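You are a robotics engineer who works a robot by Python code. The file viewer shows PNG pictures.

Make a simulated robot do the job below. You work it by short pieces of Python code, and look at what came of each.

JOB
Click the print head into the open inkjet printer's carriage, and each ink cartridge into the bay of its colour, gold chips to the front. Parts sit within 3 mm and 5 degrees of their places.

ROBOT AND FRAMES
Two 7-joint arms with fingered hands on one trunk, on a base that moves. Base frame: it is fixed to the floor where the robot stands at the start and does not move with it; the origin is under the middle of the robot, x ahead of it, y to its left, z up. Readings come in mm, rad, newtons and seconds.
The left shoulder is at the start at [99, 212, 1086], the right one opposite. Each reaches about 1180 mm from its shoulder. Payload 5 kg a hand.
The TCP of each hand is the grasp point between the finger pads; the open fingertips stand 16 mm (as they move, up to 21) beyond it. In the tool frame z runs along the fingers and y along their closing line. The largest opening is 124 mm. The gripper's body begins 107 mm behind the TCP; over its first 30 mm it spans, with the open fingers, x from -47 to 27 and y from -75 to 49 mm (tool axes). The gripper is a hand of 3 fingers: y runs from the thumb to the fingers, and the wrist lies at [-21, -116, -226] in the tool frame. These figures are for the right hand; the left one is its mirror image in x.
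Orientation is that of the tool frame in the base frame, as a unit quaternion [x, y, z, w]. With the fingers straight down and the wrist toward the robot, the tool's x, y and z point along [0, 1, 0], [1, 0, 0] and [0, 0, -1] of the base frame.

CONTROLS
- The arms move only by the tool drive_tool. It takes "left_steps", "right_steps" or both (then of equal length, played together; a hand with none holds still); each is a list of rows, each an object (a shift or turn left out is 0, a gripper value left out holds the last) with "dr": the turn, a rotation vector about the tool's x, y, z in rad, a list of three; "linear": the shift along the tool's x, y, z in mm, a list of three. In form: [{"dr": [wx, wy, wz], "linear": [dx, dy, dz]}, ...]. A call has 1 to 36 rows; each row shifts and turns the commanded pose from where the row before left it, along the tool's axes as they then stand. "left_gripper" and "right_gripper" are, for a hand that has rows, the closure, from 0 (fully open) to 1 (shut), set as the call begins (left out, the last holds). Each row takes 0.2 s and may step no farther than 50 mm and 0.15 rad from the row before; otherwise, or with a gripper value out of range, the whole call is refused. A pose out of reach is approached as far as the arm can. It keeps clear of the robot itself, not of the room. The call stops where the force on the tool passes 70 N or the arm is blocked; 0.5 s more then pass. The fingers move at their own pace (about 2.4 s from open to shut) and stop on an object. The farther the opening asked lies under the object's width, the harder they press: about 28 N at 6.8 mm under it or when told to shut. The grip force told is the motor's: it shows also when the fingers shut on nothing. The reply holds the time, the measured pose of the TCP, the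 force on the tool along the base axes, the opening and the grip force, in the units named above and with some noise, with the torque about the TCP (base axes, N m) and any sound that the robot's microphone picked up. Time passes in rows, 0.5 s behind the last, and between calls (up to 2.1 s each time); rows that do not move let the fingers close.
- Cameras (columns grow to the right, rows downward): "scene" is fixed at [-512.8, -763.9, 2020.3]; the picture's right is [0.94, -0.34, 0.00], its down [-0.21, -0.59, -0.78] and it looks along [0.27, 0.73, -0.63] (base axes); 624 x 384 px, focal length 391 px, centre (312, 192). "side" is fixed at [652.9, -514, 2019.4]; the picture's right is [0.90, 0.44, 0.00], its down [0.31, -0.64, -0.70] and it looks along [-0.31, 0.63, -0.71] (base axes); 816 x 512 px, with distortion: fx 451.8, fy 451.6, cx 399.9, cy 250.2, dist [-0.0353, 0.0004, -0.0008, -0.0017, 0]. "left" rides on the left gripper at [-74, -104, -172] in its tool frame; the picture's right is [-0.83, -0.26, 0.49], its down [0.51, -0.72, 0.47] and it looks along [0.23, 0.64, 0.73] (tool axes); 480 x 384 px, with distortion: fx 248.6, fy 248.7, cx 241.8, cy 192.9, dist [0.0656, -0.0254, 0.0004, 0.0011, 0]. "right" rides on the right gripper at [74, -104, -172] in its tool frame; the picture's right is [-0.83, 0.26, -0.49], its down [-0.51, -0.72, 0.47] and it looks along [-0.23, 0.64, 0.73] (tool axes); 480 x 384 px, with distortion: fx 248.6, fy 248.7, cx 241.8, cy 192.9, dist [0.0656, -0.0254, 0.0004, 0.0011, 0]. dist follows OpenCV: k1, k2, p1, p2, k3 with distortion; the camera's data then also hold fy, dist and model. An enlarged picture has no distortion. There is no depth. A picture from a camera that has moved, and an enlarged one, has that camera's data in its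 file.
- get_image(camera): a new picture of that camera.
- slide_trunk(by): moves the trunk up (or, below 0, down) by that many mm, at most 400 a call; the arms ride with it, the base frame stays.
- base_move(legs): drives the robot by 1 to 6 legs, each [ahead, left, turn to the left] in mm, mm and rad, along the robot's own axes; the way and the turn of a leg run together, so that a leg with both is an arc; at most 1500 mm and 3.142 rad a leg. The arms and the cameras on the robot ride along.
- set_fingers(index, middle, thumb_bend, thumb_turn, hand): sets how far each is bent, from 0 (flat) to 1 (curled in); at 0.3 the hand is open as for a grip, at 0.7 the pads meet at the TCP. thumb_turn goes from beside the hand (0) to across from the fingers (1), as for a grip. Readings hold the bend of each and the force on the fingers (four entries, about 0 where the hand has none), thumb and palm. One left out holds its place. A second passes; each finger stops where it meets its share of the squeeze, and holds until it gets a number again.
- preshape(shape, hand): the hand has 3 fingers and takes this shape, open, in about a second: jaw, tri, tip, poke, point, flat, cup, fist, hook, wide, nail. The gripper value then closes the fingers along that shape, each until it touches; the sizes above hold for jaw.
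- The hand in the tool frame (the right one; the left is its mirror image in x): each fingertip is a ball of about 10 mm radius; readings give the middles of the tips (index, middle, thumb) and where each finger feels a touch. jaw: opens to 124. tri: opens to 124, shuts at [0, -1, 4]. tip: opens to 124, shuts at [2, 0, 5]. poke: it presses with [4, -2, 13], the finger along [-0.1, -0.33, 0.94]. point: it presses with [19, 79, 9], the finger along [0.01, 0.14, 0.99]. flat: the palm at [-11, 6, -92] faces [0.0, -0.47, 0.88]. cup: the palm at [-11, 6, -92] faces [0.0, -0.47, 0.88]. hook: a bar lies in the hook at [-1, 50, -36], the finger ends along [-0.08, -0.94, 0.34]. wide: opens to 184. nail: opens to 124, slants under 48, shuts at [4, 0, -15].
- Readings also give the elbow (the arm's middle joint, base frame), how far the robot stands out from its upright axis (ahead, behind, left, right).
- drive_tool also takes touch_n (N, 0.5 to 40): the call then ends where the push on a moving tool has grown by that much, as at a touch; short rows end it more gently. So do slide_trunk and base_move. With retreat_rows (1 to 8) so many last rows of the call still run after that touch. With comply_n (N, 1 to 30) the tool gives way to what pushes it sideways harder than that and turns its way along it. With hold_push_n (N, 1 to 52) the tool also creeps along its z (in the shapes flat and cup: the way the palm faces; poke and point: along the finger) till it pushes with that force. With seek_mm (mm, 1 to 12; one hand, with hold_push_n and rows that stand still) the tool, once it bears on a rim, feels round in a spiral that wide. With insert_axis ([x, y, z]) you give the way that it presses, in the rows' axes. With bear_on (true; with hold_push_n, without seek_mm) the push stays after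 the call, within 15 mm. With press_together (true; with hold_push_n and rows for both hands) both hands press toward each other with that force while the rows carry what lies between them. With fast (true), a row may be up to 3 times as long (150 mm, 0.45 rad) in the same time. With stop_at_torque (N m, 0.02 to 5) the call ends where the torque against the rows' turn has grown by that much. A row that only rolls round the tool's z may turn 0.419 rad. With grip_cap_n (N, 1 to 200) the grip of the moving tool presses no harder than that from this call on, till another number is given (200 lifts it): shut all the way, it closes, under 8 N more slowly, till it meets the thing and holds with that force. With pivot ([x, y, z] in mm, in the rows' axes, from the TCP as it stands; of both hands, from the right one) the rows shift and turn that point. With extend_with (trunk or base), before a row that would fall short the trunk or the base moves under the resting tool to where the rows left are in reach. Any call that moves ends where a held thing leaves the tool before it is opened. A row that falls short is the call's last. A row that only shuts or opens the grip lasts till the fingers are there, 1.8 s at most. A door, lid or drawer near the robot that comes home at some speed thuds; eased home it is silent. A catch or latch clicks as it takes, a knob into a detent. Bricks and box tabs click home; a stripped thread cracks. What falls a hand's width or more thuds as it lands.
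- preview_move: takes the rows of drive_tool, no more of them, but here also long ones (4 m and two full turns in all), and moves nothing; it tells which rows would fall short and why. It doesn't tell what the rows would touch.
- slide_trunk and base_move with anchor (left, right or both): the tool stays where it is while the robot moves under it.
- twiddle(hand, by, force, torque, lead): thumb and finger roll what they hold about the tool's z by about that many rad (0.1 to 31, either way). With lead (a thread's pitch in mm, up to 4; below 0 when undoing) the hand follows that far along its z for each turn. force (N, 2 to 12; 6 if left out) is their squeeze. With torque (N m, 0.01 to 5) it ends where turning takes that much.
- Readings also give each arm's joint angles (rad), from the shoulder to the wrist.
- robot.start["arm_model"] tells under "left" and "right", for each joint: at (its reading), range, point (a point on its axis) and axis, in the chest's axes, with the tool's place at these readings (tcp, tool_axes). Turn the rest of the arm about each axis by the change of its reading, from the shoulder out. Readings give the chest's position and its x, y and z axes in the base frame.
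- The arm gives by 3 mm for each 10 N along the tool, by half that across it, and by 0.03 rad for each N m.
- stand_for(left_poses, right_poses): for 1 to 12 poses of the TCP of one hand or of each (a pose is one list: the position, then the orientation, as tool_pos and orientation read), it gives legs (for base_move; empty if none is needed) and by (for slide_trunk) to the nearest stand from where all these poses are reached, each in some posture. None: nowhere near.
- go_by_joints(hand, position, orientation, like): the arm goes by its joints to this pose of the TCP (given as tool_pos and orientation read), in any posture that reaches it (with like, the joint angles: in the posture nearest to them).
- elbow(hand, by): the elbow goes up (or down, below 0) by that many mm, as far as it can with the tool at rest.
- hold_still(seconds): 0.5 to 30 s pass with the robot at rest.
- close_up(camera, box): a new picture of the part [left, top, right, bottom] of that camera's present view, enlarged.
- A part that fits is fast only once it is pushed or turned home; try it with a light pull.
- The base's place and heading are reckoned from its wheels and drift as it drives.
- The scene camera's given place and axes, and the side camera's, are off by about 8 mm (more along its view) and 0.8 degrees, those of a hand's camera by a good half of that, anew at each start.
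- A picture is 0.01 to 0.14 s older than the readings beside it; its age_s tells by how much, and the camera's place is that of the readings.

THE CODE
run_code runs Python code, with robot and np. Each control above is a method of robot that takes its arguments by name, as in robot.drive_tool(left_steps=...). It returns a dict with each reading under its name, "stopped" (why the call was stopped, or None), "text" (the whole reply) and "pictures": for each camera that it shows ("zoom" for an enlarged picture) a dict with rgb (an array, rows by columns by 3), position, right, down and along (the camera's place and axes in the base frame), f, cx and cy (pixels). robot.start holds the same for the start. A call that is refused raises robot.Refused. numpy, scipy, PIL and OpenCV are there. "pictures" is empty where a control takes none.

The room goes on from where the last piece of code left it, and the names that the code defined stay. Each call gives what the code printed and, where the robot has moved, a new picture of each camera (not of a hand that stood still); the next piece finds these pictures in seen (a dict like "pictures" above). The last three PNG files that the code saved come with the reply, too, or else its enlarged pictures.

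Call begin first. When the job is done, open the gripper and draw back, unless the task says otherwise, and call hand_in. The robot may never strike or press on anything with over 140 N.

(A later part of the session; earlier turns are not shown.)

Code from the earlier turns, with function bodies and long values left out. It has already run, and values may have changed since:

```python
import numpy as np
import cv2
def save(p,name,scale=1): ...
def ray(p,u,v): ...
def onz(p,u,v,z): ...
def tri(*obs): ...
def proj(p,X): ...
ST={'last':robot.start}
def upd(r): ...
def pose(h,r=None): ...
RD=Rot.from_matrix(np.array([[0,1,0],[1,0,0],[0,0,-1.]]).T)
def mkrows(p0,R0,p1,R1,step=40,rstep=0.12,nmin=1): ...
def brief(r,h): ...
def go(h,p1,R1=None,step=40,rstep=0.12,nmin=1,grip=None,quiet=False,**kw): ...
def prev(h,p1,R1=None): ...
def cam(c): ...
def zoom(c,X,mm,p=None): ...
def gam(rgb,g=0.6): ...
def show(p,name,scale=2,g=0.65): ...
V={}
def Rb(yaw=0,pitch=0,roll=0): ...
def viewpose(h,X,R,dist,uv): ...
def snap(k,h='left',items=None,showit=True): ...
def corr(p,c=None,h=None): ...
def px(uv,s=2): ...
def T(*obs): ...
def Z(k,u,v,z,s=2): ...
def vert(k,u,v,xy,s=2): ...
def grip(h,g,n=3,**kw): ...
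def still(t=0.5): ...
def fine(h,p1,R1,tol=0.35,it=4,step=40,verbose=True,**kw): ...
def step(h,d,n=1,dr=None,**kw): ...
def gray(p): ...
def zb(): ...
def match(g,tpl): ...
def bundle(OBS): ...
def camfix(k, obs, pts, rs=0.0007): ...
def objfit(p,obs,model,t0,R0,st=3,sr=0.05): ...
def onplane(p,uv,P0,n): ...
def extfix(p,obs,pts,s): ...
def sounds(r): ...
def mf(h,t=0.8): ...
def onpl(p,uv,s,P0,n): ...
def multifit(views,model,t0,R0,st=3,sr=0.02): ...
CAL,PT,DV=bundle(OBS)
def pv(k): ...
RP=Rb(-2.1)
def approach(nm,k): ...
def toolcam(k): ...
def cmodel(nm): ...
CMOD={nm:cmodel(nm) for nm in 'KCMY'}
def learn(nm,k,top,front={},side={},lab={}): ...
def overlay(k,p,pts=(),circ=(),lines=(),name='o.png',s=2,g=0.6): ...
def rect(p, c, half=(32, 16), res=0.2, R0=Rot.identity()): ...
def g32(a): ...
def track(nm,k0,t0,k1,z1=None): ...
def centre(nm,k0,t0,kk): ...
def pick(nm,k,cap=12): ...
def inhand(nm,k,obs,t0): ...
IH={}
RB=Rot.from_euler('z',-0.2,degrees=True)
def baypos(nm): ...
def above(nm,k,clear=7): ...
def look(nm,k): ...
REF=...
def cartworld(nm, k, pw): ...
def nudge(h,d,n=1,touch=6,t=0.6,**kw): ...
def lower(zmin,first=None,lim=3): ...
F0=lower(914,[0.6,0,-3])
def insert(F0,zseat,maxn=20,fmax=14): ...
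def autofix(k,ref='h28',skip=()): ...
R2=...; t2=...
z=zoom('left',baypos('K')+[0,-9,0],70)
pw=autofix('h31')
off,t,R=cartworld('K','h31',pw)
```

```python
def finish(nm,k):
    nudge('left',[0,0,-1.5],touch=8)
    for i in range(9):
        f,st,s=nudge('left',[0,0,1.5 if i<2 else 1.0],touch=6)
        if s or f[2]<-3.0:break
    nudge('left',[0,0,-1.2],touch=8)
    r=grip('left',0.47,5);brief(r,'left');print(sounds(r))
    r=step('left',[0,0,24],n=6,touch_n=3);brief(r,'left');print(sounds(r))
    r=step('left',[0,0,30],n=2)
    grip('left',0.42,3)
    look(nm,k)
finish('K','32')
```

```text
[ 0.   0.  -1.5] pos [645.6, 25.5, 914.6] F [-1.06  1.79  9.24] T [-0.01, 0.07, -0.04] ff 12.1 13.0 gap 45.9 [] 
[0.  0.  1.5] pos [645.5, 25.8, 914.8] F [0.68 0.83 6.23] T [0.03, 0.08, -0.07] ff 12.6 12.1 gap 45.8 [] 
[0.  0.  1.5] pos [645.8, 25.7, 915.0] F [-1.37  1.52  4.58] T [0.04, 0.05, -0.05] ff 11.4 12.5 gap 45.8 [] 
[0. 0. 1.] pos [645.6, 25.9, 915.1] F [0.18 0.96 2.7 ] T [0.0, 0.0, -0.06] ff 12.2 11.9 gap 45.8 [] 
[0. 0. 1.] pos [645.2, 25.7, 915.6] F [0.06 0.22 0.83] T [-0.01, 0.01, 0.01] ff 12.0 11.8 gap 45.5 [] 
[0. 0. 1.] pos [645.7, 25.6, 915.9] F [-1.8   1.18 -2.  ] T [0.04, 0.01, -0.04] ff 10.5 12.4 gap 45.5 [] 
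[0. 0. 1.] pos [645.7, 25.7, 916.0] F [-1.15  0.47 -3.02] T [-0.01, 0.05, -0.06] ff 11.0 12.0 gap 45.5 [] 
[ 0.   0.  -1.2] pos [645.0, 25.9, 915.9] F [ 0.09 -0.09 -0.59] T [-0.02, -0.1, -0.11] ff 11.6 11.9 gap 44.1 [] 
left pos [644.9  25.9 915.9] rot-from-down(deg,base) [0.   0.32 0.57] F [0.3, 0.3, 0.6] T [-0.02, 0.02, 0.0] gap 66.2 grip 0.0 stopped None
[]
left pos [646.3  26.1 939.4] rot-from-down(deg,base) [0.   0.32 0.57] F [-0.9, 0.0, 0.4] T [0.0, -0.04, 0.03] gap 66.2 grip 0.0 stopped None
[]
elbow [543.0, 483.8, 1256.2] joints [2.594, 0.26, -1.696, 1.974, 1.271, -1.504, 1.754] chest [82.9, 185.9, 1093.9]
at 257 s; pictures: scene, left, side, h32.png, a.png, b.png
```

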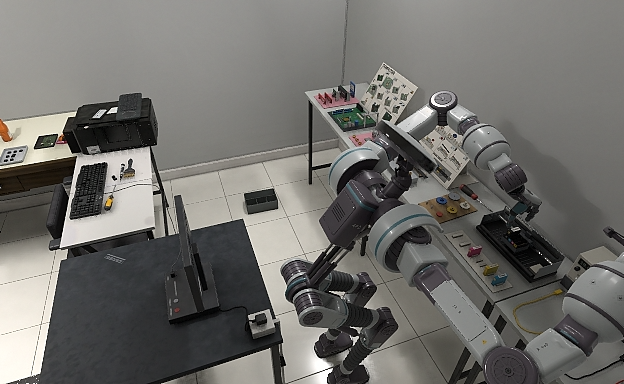

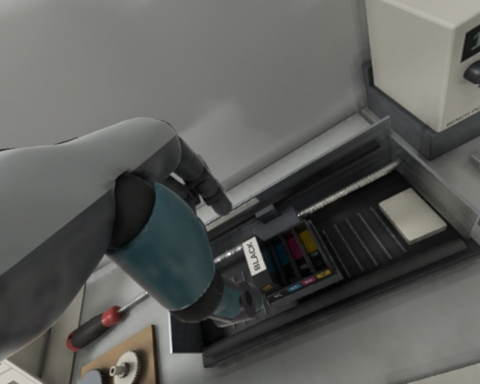

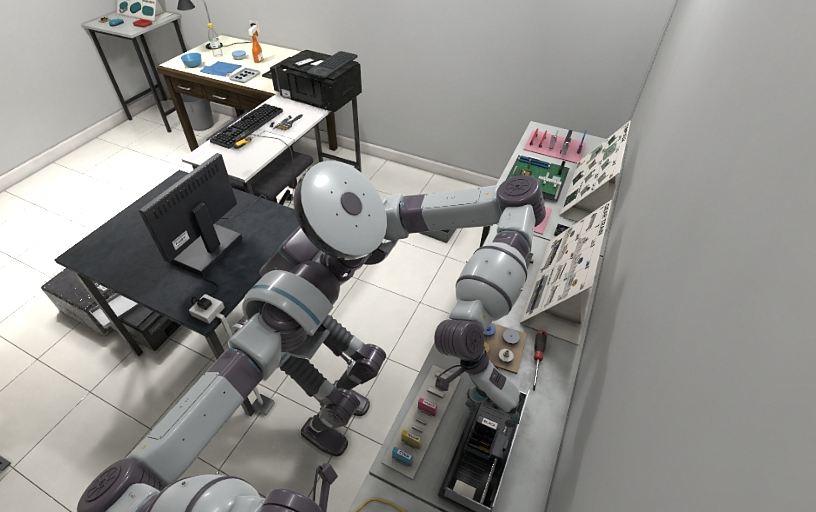

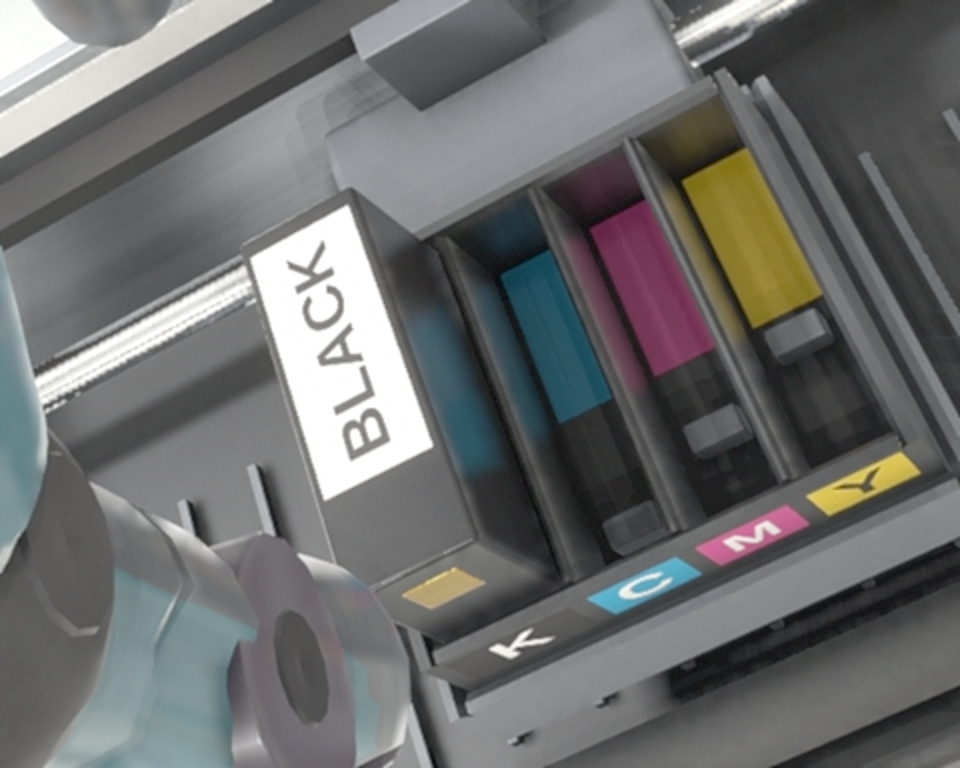

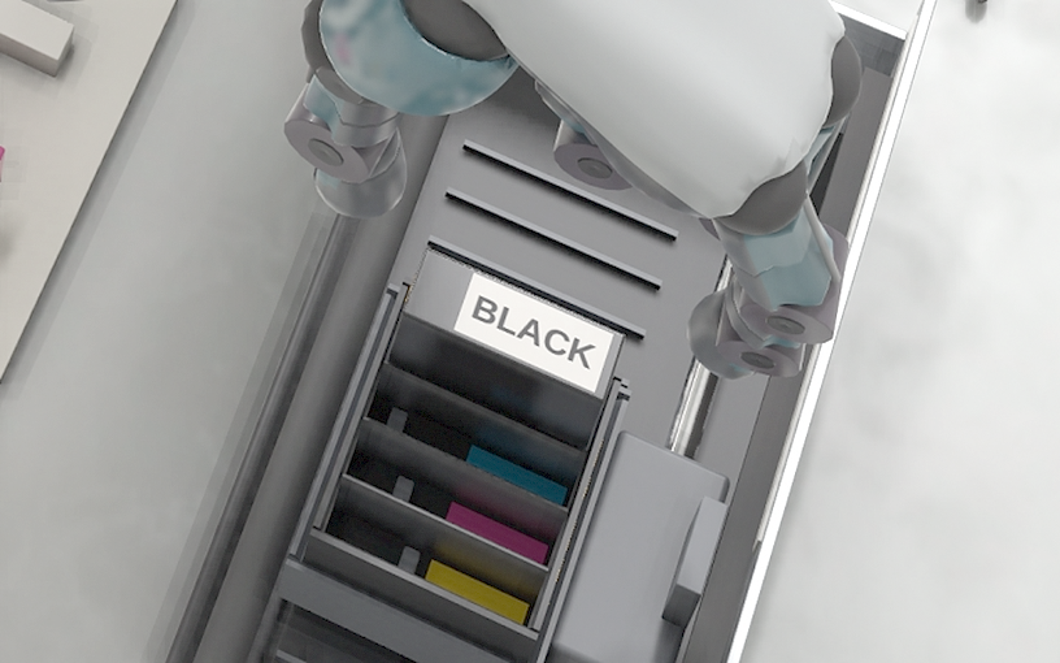

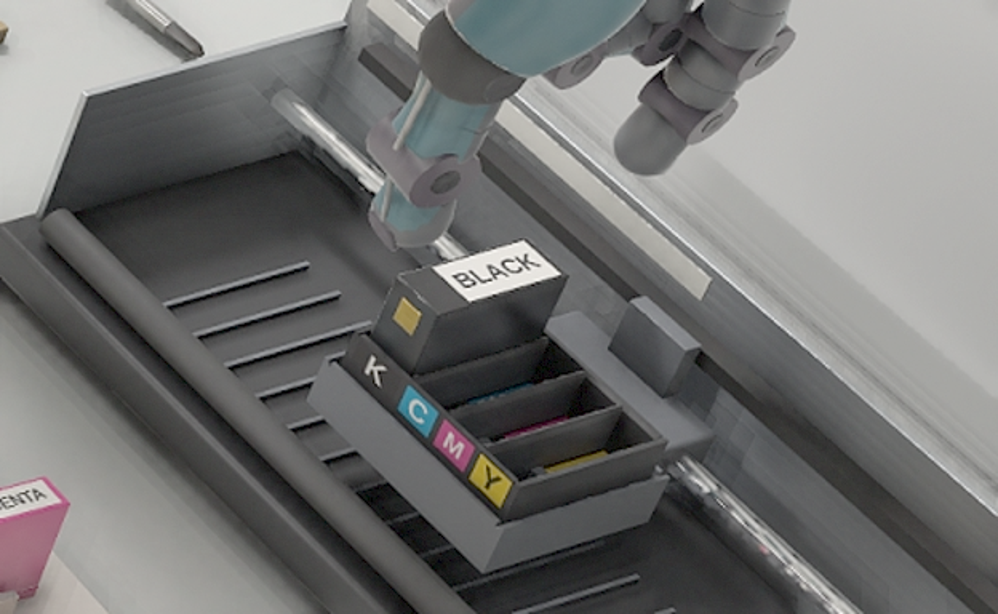

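```python
go('left',[560,-50,985],RP,step=25)
approach('C','33')
```

```text
left pos [561.2 -48.7 986.2] rot-from-down(deg,base) [ 0.    0.   -2.11] F [-0.1, 0.8, 0.4] T [0.0, -0.01, 0.01] gap 71.8 grip 0.1 stopped None
left pos [ 475.3 -117.6  860.5] rot-from-down(deg,base) [-0.08  0.08 -2.11] F [-0.3, 0.4, -0.3] T [-0.02, 0.03, 0.01] gap 71.9 grip 0.0 stopped None
[[0.1, 44.7, 5.3], [13.4, -4.2, -57.0], [0.1, -46.9, 4.8]]
elbow [565.5, 297.5, 1154.5] joints [2.353, -0.134, -1.655, 2.009, 1.107, -1.744, 2.093] chest [84.5, 186.0, 1097.6]
at 264 s; pictures: scene, left, side, h33.png, b.png
```

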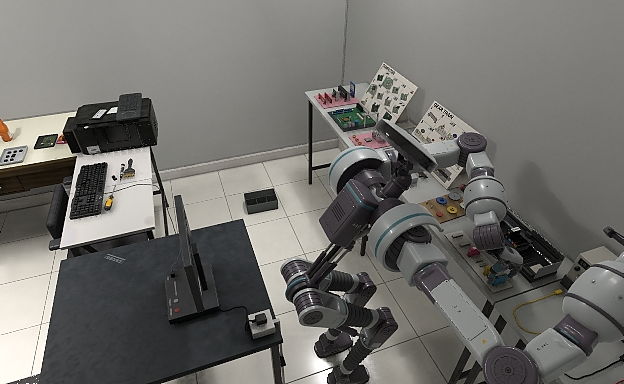

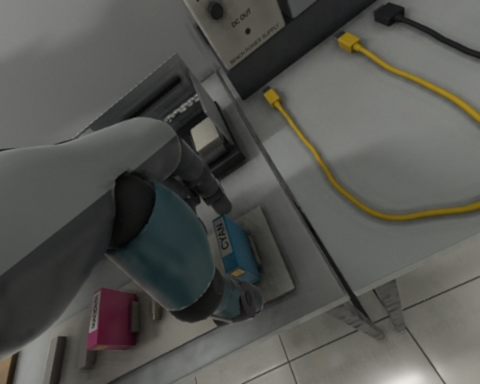

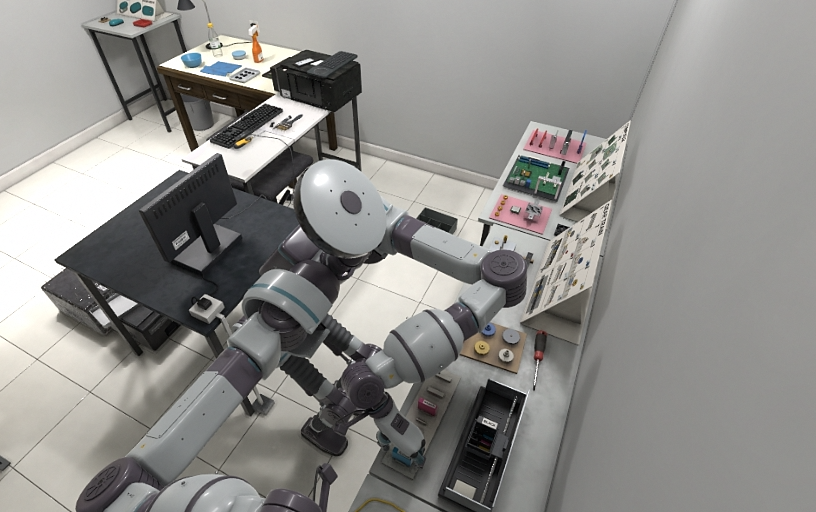

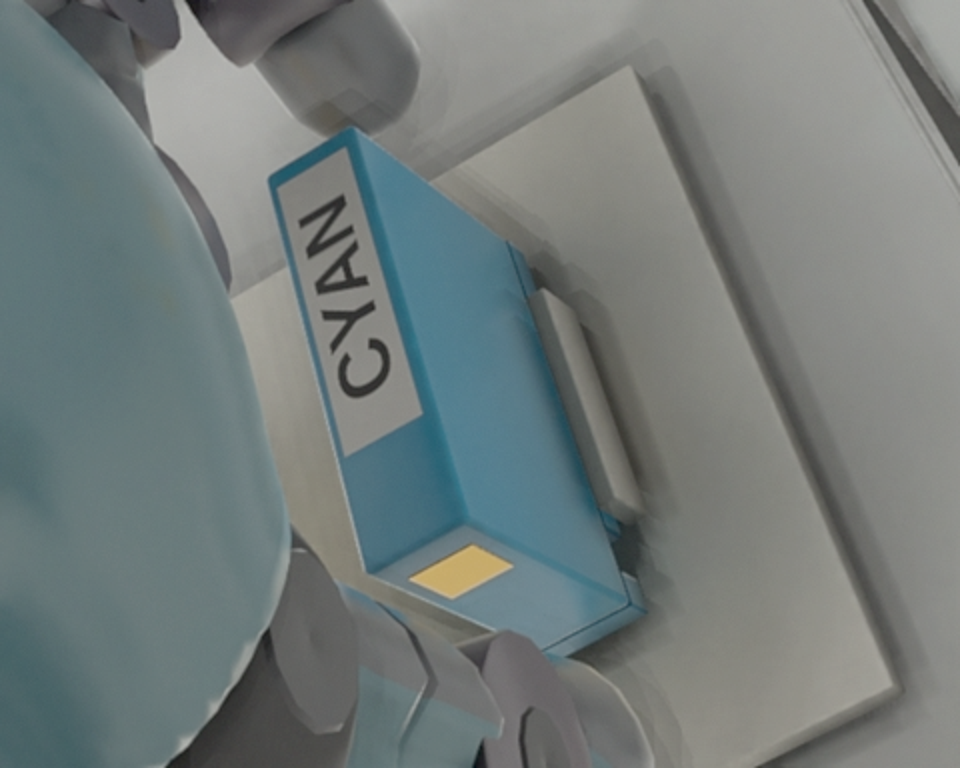

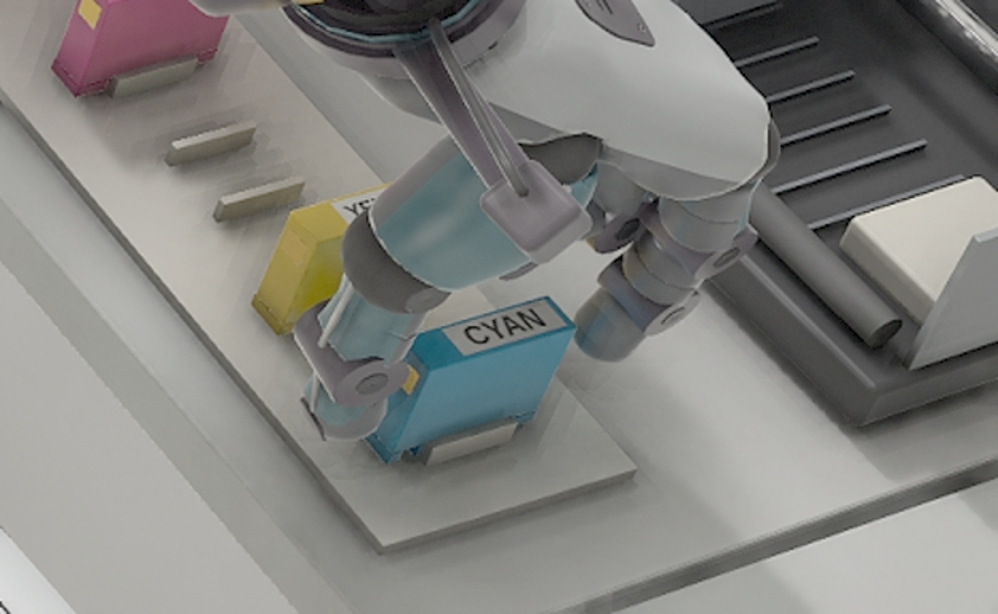

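```python
tC=learn('C','h33',dict(tBL=(267,179),tBR=(354,126),tFR=(469,521),tFL=(365,573)),
  front=dict(uFR=(631,603),wFR=(648,611)),side=dict(uBR=(507,241)),lab=dict(lBL=(277,187),lBR=(346,146),lFR=(423,414),lFL=(346,457)))
t=centre('C','h33',tC,'34')
if abs(t[1]+0.25)<1.0 and abs(t[0]+0.7)<1.5:
    pick('C','35');print(track('C','h33',tC,'h35'))
```

```text
centre-TCP [1.74 1.66 5.64] zc 5.24 res 1.6
uFR [-25.6  -6.5 -37.7]; wFR [-25.7  -6.6 -42.1]; uBR [ 26.4  -6.2 -38.4]; lBL [23.8  5.4  0. ]; lBR [23.7 -4.7  0. ]; lFR [-12.6  -4.7   0. ]; lFL [-12.6   5.2   0. ]; elbow [564.2, 299.8, 1151.8] joints [2.351, -0.126, -1.656, 2.012, 1.103, -1.74, 2.089] chest [84.5, 185.9, 1097.6]
now [-0.31 -0.67  5.64]
left pos [ 478.5 -115.9  861.3] rot-from-down(deg,base) [-0.08  0.08 -2.11] F [-0.3, 0.2, 0.9] T [0.01, -0.02, 0.04] gap 45.2 grip 12.7 stopped None
[[-0.8, 30.7, 4.9], [12.7, -3.0, -71.7], [0.5, -35.7, 4.1]] [[-1.3, 24.6, 4.7], None, [0.1, -27.8, 3.8]] [11.6, 0.0, 0.0, 0.1, 11.6, 0.0]
left pos [ 477.7 -116.   876.6] rot-from-down(deg,base) [-0.08  0.08 -2.11] F [0.7, 0.6, -0.3] T [0.0, 0.03, 0.0] gap 45.2 grip 11.8 stopped None
left pos [ 479.4 -114.5  959.4] rot-from-down(deg,base) [-0.08  0.08 -2.11] F [1.2, 0.3, 0.2] T [0.03, 0.01, 0.0] gap 45.5 grip 12.4 stopped None
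elbow [545.3, 313.4, 1241.6] joints [2.531, -0.099, -1.555, 1.991, 1.292, -1.721, 2.04] chest [83.9, 186.4, 1098.5]
[ 0.13677554 -1.16330958  5.63541932]
at 273 s; pictures: scene, left, side, h35.png, b.png
```

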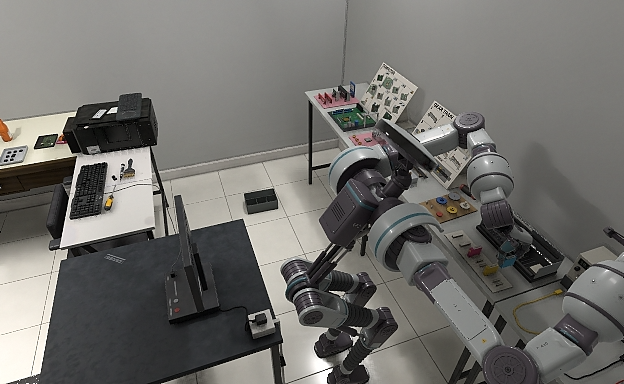

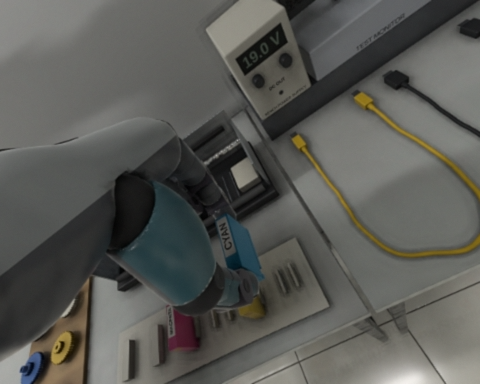

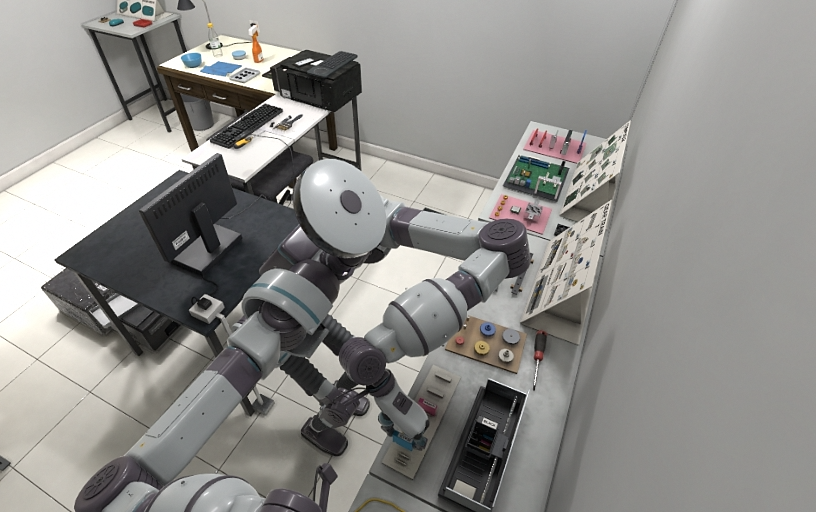

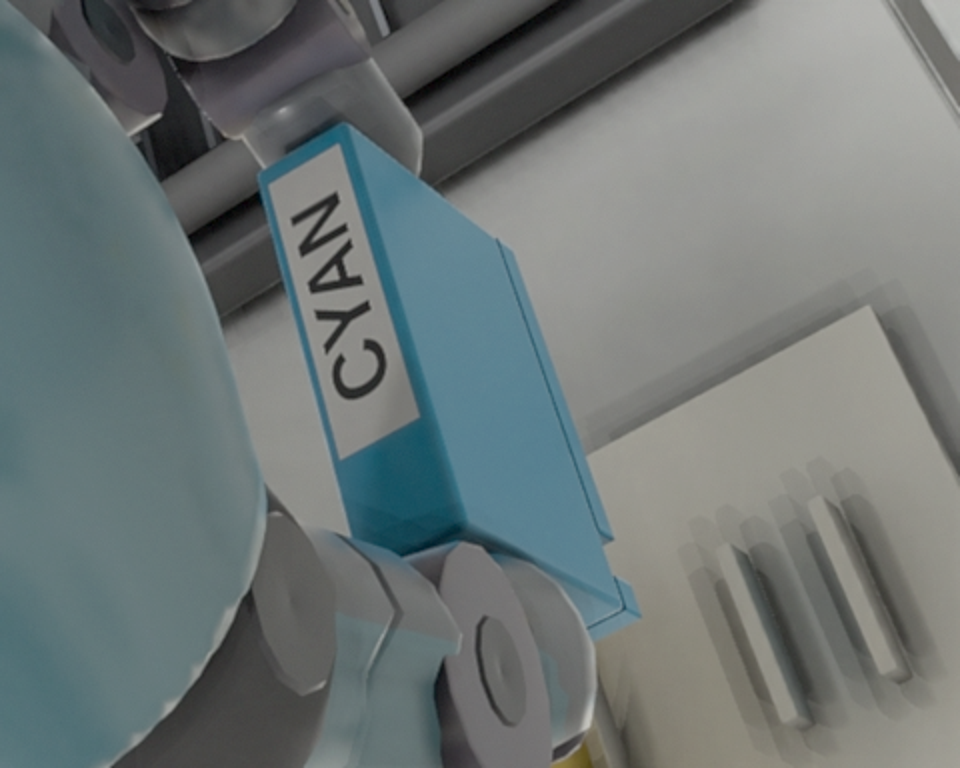

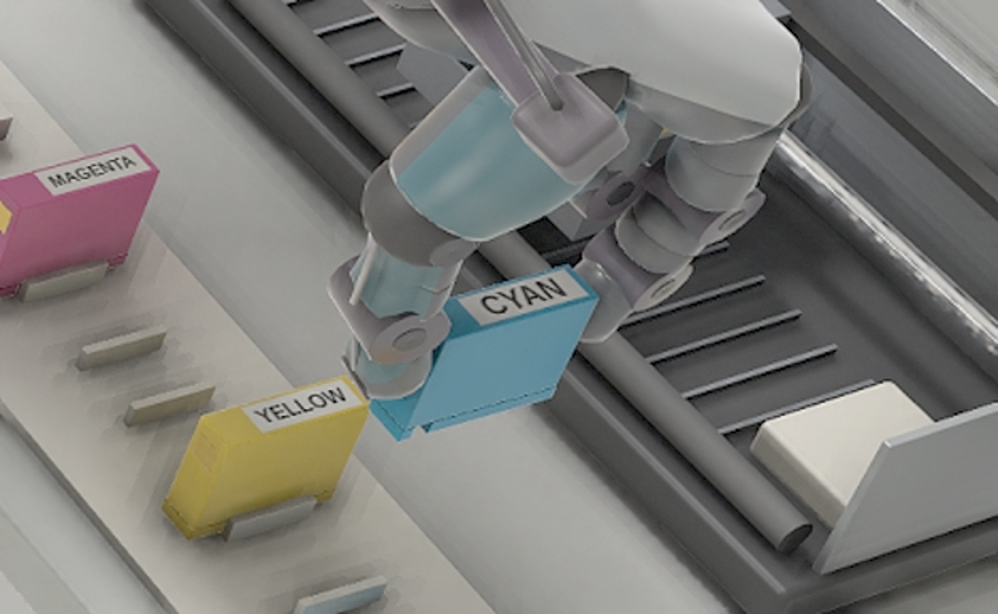

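```python
IH['C']=inhand('C','h35',dict(tBL=(258,176),tBR=(346,122),tFR=(465,526),lBL=(268,185),lBR=(338,142),lFR=(419,418),lFL=(340,460),uFR=(625,608),wFR=(642,616),uBR=(498,238)),tC)
def above(nm,k,clear=6):
    tl,Rl=IH[nm];Rt=RB*Rl.inv();print('tool rot',np.degrees((Rt*RD.inv()).as_rotvec()).round(2))
    tgt=baypos(nm)+[0.7,0,44+clear]-Rt.apply(tl)
    p=pose('left')[0]
    go('left',[p[0],p[1],985],quiet=True)
    go('left',[tgt[0],tgt[1],985],Rt,step=20,quiet=True)
    # fix the place by the picture before passing the neighbours
    snap(k+'a',items=[('h',baypos(nm)+[0,-8,20],125)],showit=False)
    e=tgt-pose('left')[0];e[:2]*=0.6
    try:
        pw=autofix('h'+k+'a',skip=SKIP[nm]);off,t,R=cartworld(nm,'h'+k+'a',pw)
        e2=np.array([0.4,-0.2,clear])-off
        if np.linalg.norm(e2[:2]-e[:2])<3.5: e[:2]=e2[:2]
    except Exception as ex: print('autofix failed',ex)
    step('left',[e[0],e[1],-12],n=3,touch_n=3)
    r=step('left',[0,0,e[2]+12],n=8,touch_n=3);brief(r,'left')
    look(nm,k)
    pw=autofix('h'+k,skip=SKIP[nm]);return cartworld(nm,'h'+k,pw)
SKIP={'C':('dKC','CBL','CFL'),'M':('dKC','CBL','CFL','dCM','MBL','MFL'),'Y':('dKC','CBL','CFL','dCM','MBL','MFL','dMY','YBL','YFL','YBR','YFR')}
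off,t,R=above('C','36')
```

```text
in hand [-0.74 -1.55  6.81] rot [ 0.36 -0.41 -2.41] res 2.4
tool rot [-0.42  0.54  0.08]
elbow [550.1, 469.1, 1240.8] joints [2.541, 0.229, -1.616, 1.937, 1.258, -1.567, 1.721] chest [83.6, 185.3, 1095.6]
19 pts h36a camfix [-0.27  0.54 -0.83] [-0.   -0.   -0.02] res 2.0
bottom offset [-3.27 -4.39 54.32] top offset [-3.19 -4.34 98.32] rot [-0.06  0.11 -0.48]
left pos [648.4   8.8 938.5] rot-from-down(deg,base) [-0.49  0.65 -0.16] F [0.7, 0.2, -0.4] T [0.0, 0.01, 0.01] gap 45.6 grip 12.1 stopped None
elbow [555.9, 470.5, 1213.7] joints [2.491, 0.234, -1.667, 1.957, 1.187, -1.534, 1.752] chest [83.1, 185.1, 1095.1]
20 pts h36 camfix [ 0.99 -0.69 -1.48] [ 0.02  0.03 -0.02] res 5.5
bottom offset [2.79 0.14 6.41] top offset [ 2.82  0.17 50.41] rot [-0.04  0.04 -0.44]
at 281 s; pictures: scene, left, side, h36.png, a.png, b.png
```

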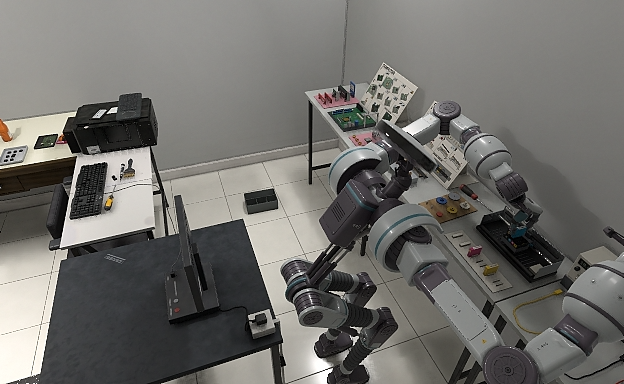

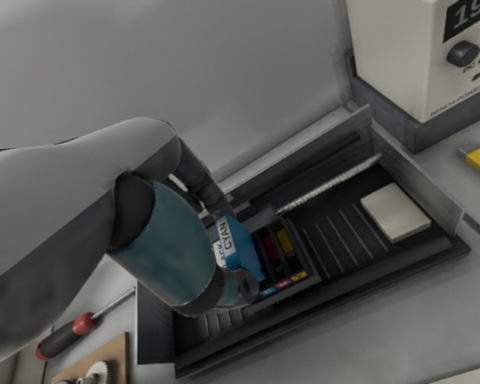

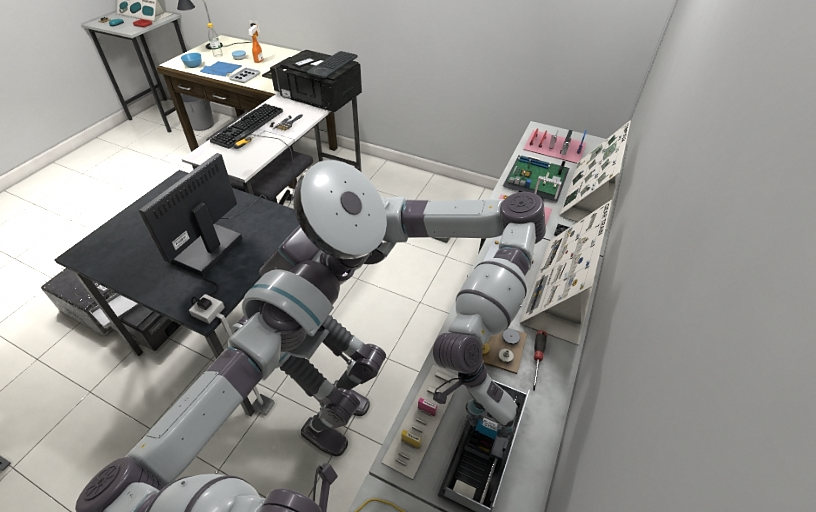

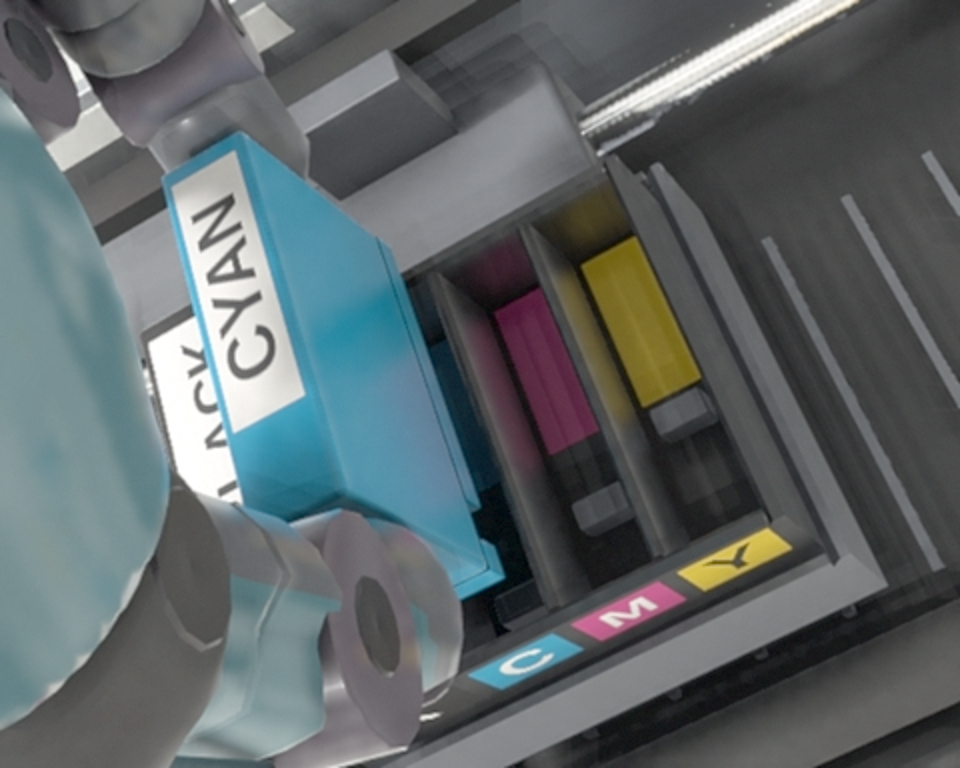

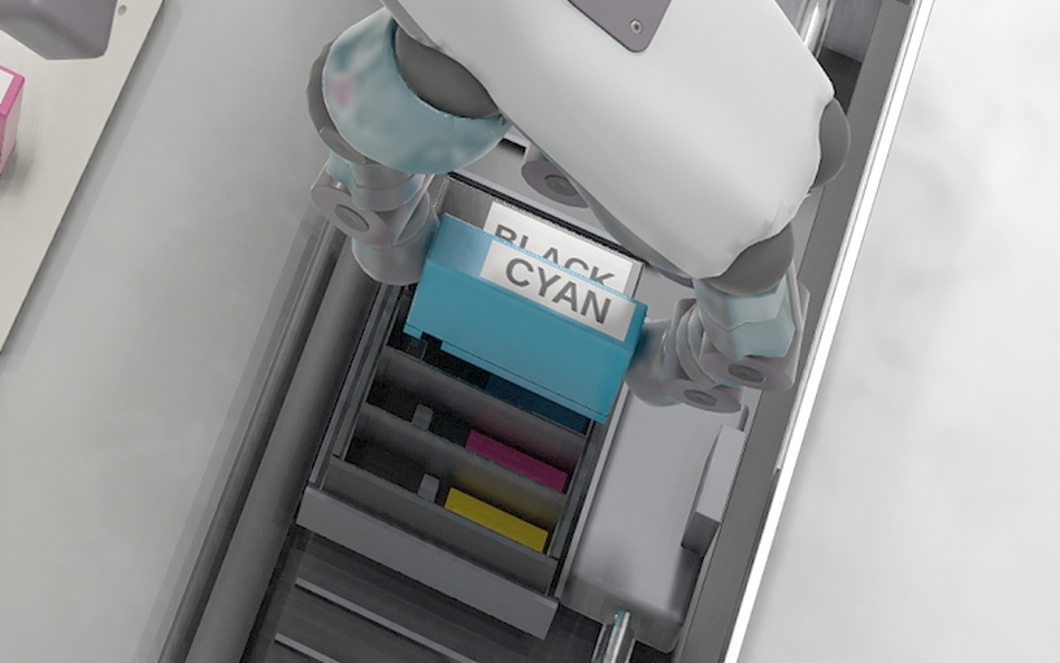

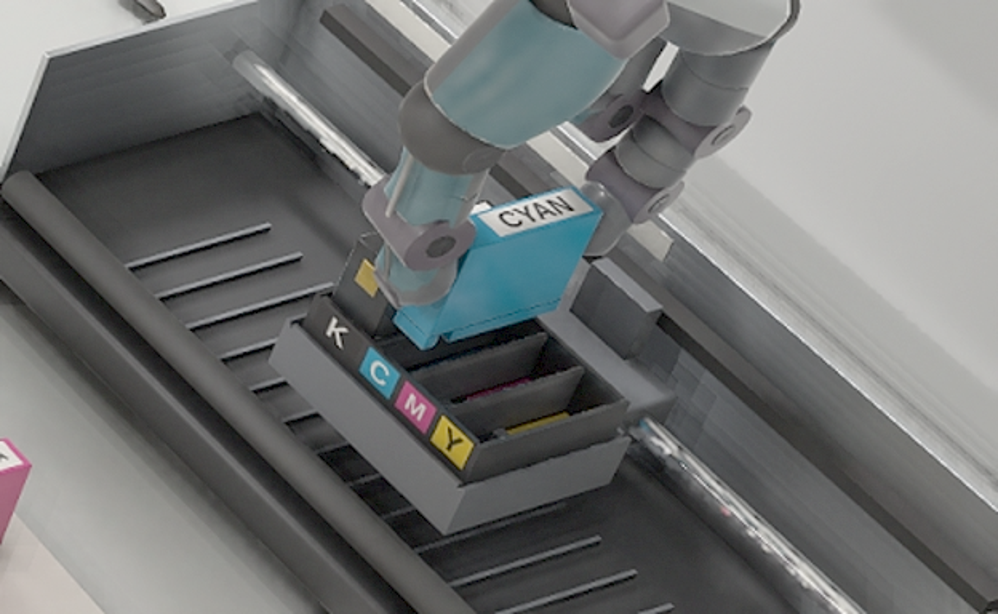

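```python
def servo(nm,k,off,goal,n=6,tol=(0.7,0.5)):
    for i in range(n):
        e=np.array(goal)-off
        if abs(e[0])<tol[0] and abs(e[1])<tol[1] and abs(e[2])<2:break
        e[:2]*=0.85
        if abs(e[2])<1:e[2]=0
        r=step('left',e,n=2,touch_n=3)
        if r['stopped']:print(r['stopped'])
        snap(k,items=[('h',baypos(nm)+[0,-8,20],125)],showit=False)
        pw=autofix('h'+k,skip=SKIP[nm]);off,t,R=cartworld(nm,'h'+k,pw)
    return off
off=servo('C','37',off,[-0.3,-0.2,4])
look('C','37')
```

```text
elbow [556.8, 470.2, 1212.8] joints [2.487, 0.232, -1.669, 1.963, 1.183, -1.538, 1.759] chest [83.1, 185.1, 1095.0]
19 pts h37 camfix [ 0.9   0.96 -2.65] [-0.01  0.03 -0.02] res 5.6
bottom offset [-0.09 -0.33  3.83] top offset [-0.09 -0.31 47.83] rot [-0.04 -0.   -0.52]
elbow [556.8, 470.2, 1212.8] joints [2.487, 0.232, -1.669, 1.963, 1.183, -1.538, 1.759] chest [83.1, 185.1, 1095.0]
at 284 s; pictures: scene, side, h37.png, a.png, b.png
```

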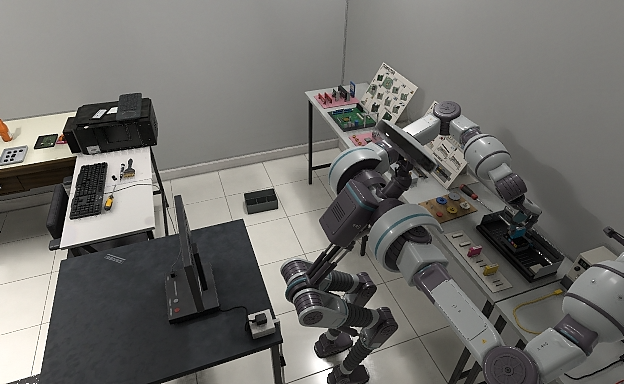

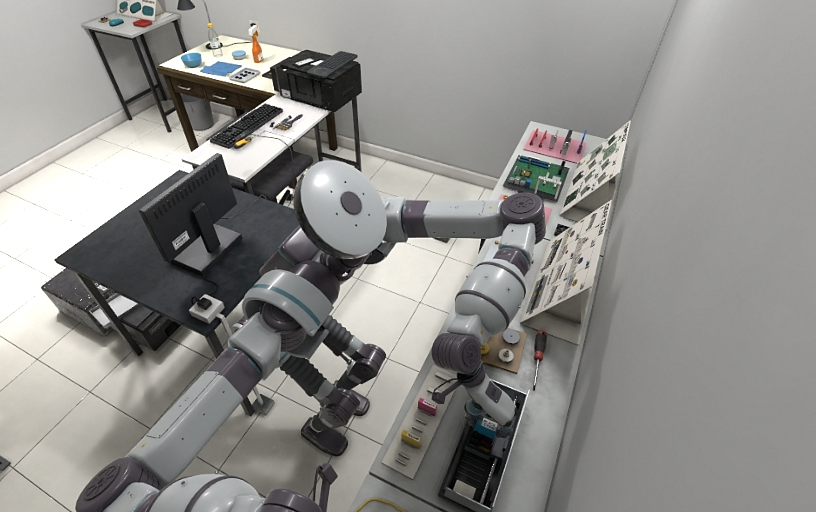

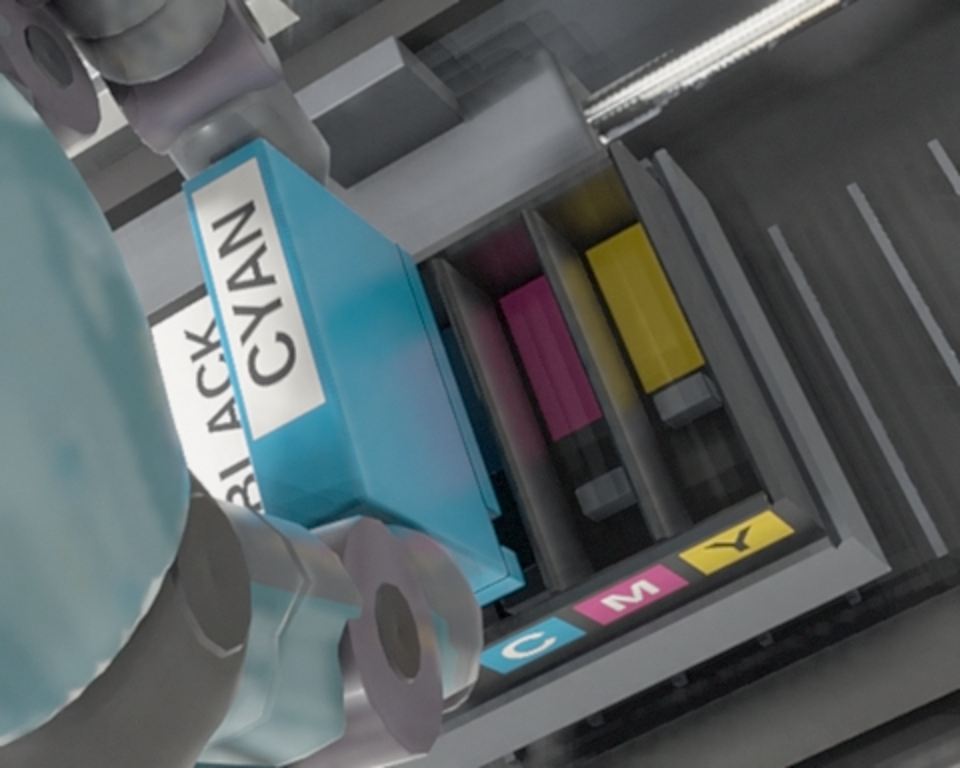

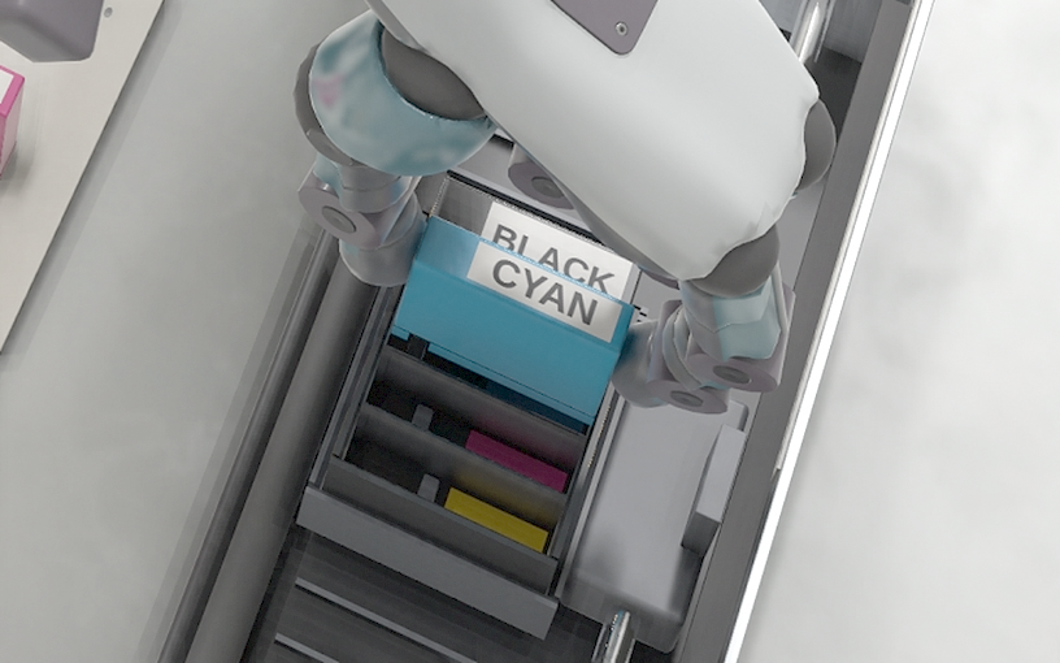

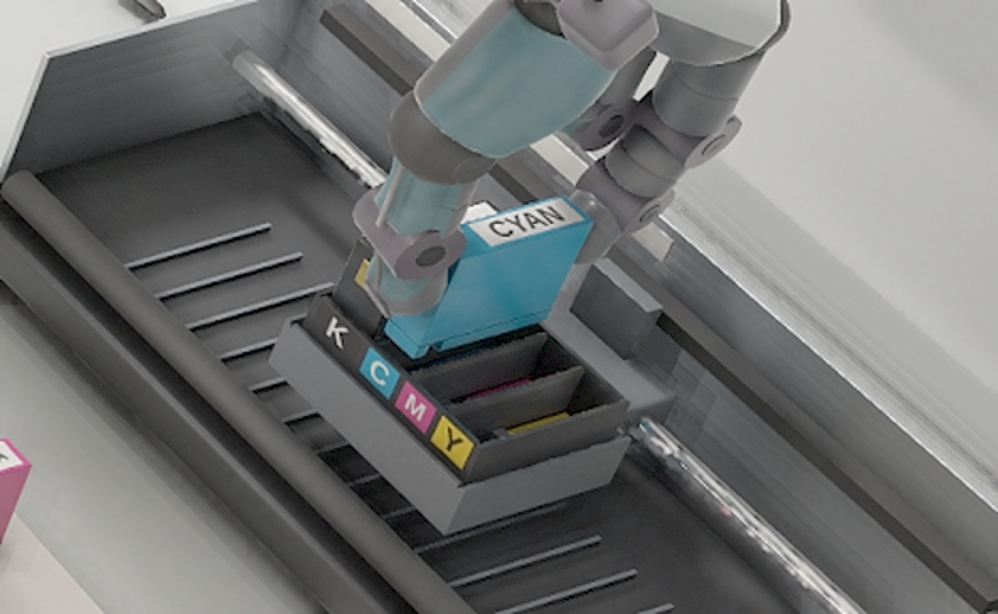

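```python
def insert(maxn=26):
    F0,_=mf('left',1.5);f=np.zeros(3);print('F0',F0)
    for i in range(maxn):
        z=pose('left')[0][2]
        lim=2.5 if z>928.5 else (5 if z>923 else 12)
        lat=np.where(np.abs(f[:2])>(0.6 if z>926 else 1.2),np.clip(f[:2]*(0.4 if z>926 else 0.25),-1.2,1.2),0)
        dz=(-2.2 if z>924 else -1.5) if f[2]<lim else 0
        if dz==0 and not lat.any(): print('blocked');return False
        f,st,s=nudge('left',[lat[0],lat[1],dz],touch=8 if z<924 else 5);f=f-F0
        if s: return True
        if z<911: print('limit');return False
    return False
ok=insert();print(ok)
if ok: finish('C','38')
else: look('C','38')
```

```text
F0 [-0.01  0.15 -0.13]
[ 0.   0.  -2.2] pos [646.2, 6.8, 934.1] F [ 0.06  0.02 -0.24] T [0.0, -0.03, -0.01] ff 11.6 11.6 gap 45.6 [] 
[ 0.   0.  -2.2] pos [647.0, 9.2, 930.2] F [-0.01  0.02 -0.24] T [0.02, 0.03, 0.0] ff 11.6 11.7 gap 45.6 [] 
[ 0.   0.  -2.2] pos [645.5, 7.9, 930.1] F [-0.09  0.4  -0.6 ] T [0.05, 0.02, 0.01] ff 11.7 11.7 gap 45.6 [] 
[ 0.   0.  -2.2] pos [646.7, 6.6, 927.3] F [-0.54 -0.25  0.04] T [0.0, 0.02, 0.03] ff 11.3 12.0 gap 45.6 [] 
[ 0.   0.  -2.2] pos [646.2, 7.5, 925.8] F [-0.31 -0.18  1.87] T [0.02, 0.02, -0.01] ff 11.7 11.9 gap 45.7 [] 
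[ 0.   0.  -2.2] pos [646.0, 7.8, 922.1] F [-1.42 -0.24  0.1 ] T [0.03, 0.02, -0.02] ff 10.8 12.3 gap 45.9 [] 
[-0.4  0.  -1.5] pos [646.2, 8.8, 923.1] F [-0.97 -0.17  2.28] T [-0.01, 0.02, 0.0] ff 11.3 12.0 gap 45.9 [] 
[ 0.   0.  -1.5] pos [645.6, 8.9, 920.3] F [ 0.17 -0.63  2.84] T [-0.03, 0.03, -0.01] ff 11.7 11.9 gap 45.8 [] 
[ 0.   0.  -1.5] pos [646.3, 9.1, 919.8] F [ 0.15 -0.35  5.07] T [0.03, -0.03, -0.02] ff 12.0 11.7 gap 45.8 [] 
[ 0.   0.  -1.5] pos [645.5, 8.5, 918.4] F [-1.32  0.38  5.35] T [0.0, 0.04, 0.01] ff 11.4 12.6 gap 45.8 [] 
[-0.3  0.  -1.5] pos [646.4, 8.8, 918.1] F [ 0.27 -0.5   7.18] T [-0.03, -0.01, 0.0] ff 12.5 12.0 gap 45.8 [] 
[ 0.   0.  -1.5] pos [645.9, 8.0, 917.1] F [ 0.37 -0.15  8.72] T [0.01, -0.03, 0.01] ff 12.5 12.0 gap 46.1 [] 
[ 0.   0.  -1.5] pos [645.7, 8.5, 914.5] F [ 0.68 -0.03  6.95] T [0.01, 0.01, -0.01] ff 12.3 11.9 gap 46.4 [] 
[ 0.   0.  -1.5] pos [645.1, 8.1, 913.8] F [0.73 0.28 7.1 ] T [0.01, 0.02, 0.01] ff 12.4 11.6 gap 46.4 ['heard: snap'] 
True
[ 0.   0.  -1.5] pos [645.2, 8.4, 913.5] F [ 0.44 -1.12  8.58] T [0.02, 0.02, -0.01] ff 12.5 12.3 gap 46.5 [] 
[0.  0.  1.5] pos [645.1, 8.3, 913.8] F [ 0.53 -0.53  6.31] T [0.01, 0.01, 0.01] ff 12.4 11.8 gap 46.5 [] 
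[0.  0.  1.5] pos [645.1, 8.2, 914.1] F [ 0.86 -0.27  2.17] T [-0.01, 0.0, 0.03] ff 12.3 11.6 gap 46.5 [] 
[0. 0. 1.] pos [645.2, 8.5, 914.1] F [ 0.12 -1.79  2.43] T [-0.03, -0.04, -0.02] ff 12.0 11.9 gap 46.5 [] 
[0. 0. 1.] pos [644.7, 8.5, 914.2] F [ 1.56 -1.67  0.92] T [0.02, -0.04, -0.01] ff 12.9 11.1 gap 46.4 [] 
[0. 0. 1.] pos [644.7, 8.5, 914.2] F [ 1.54 -1.97  0.61] T [-0.02, -0.03, -0.04] ff 12.8 11.0 gap 46.4 [] 
[0. 0. 1.] pos [646.0, 9.2, 914.2] F [ 0.85 -0.06 -1.81] T [0.01, 0.01, -0.02] ff 11.9 11.3 gap 46.1 [] 
[0. 0. 1.] pos [645.3, 9.1, 914.8] F [-0.17 -0.6  -4.73] T [-0.02, -0.06, -0.02] ff 10.7 11.1 gap 44.8 [] 
[ 0.   0.  -1.2] pos [645.0, 9.2, 914.7] F [ 0.84 -0.71 -3.47] T [-0.01, -0.07, 0.01] ff 11.9 10.7 gap 44.4 [] 
left pos [643.5   8.4 916.4] rot-from-down(deg,base) [-0.41  0.57 -0.32] F [0.0, 0.3, -1.3] T [-0.01, 0.03, 0.02] gap 65.8 grip 0.0 stopped None
[]
left pos [647.3   8.8 939.3] rot-from-down(deg,base) [-0.49  0.49 -0.32] F [-0.6, -0.1, 0.2] T [0.0, 0.01, 0.01] gap 65.8 grip 0.0 stopped None
[]
elbow [552.8, 475.1, 1232.2] joints [2.519, 0.237, -1.637, 1.946, 1.229, -1.552, 1.726] chest [83.1, 185.5, 1097.3]
at 318 s; pictures: scene, left, side, h38.png, a.png, b.png
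```

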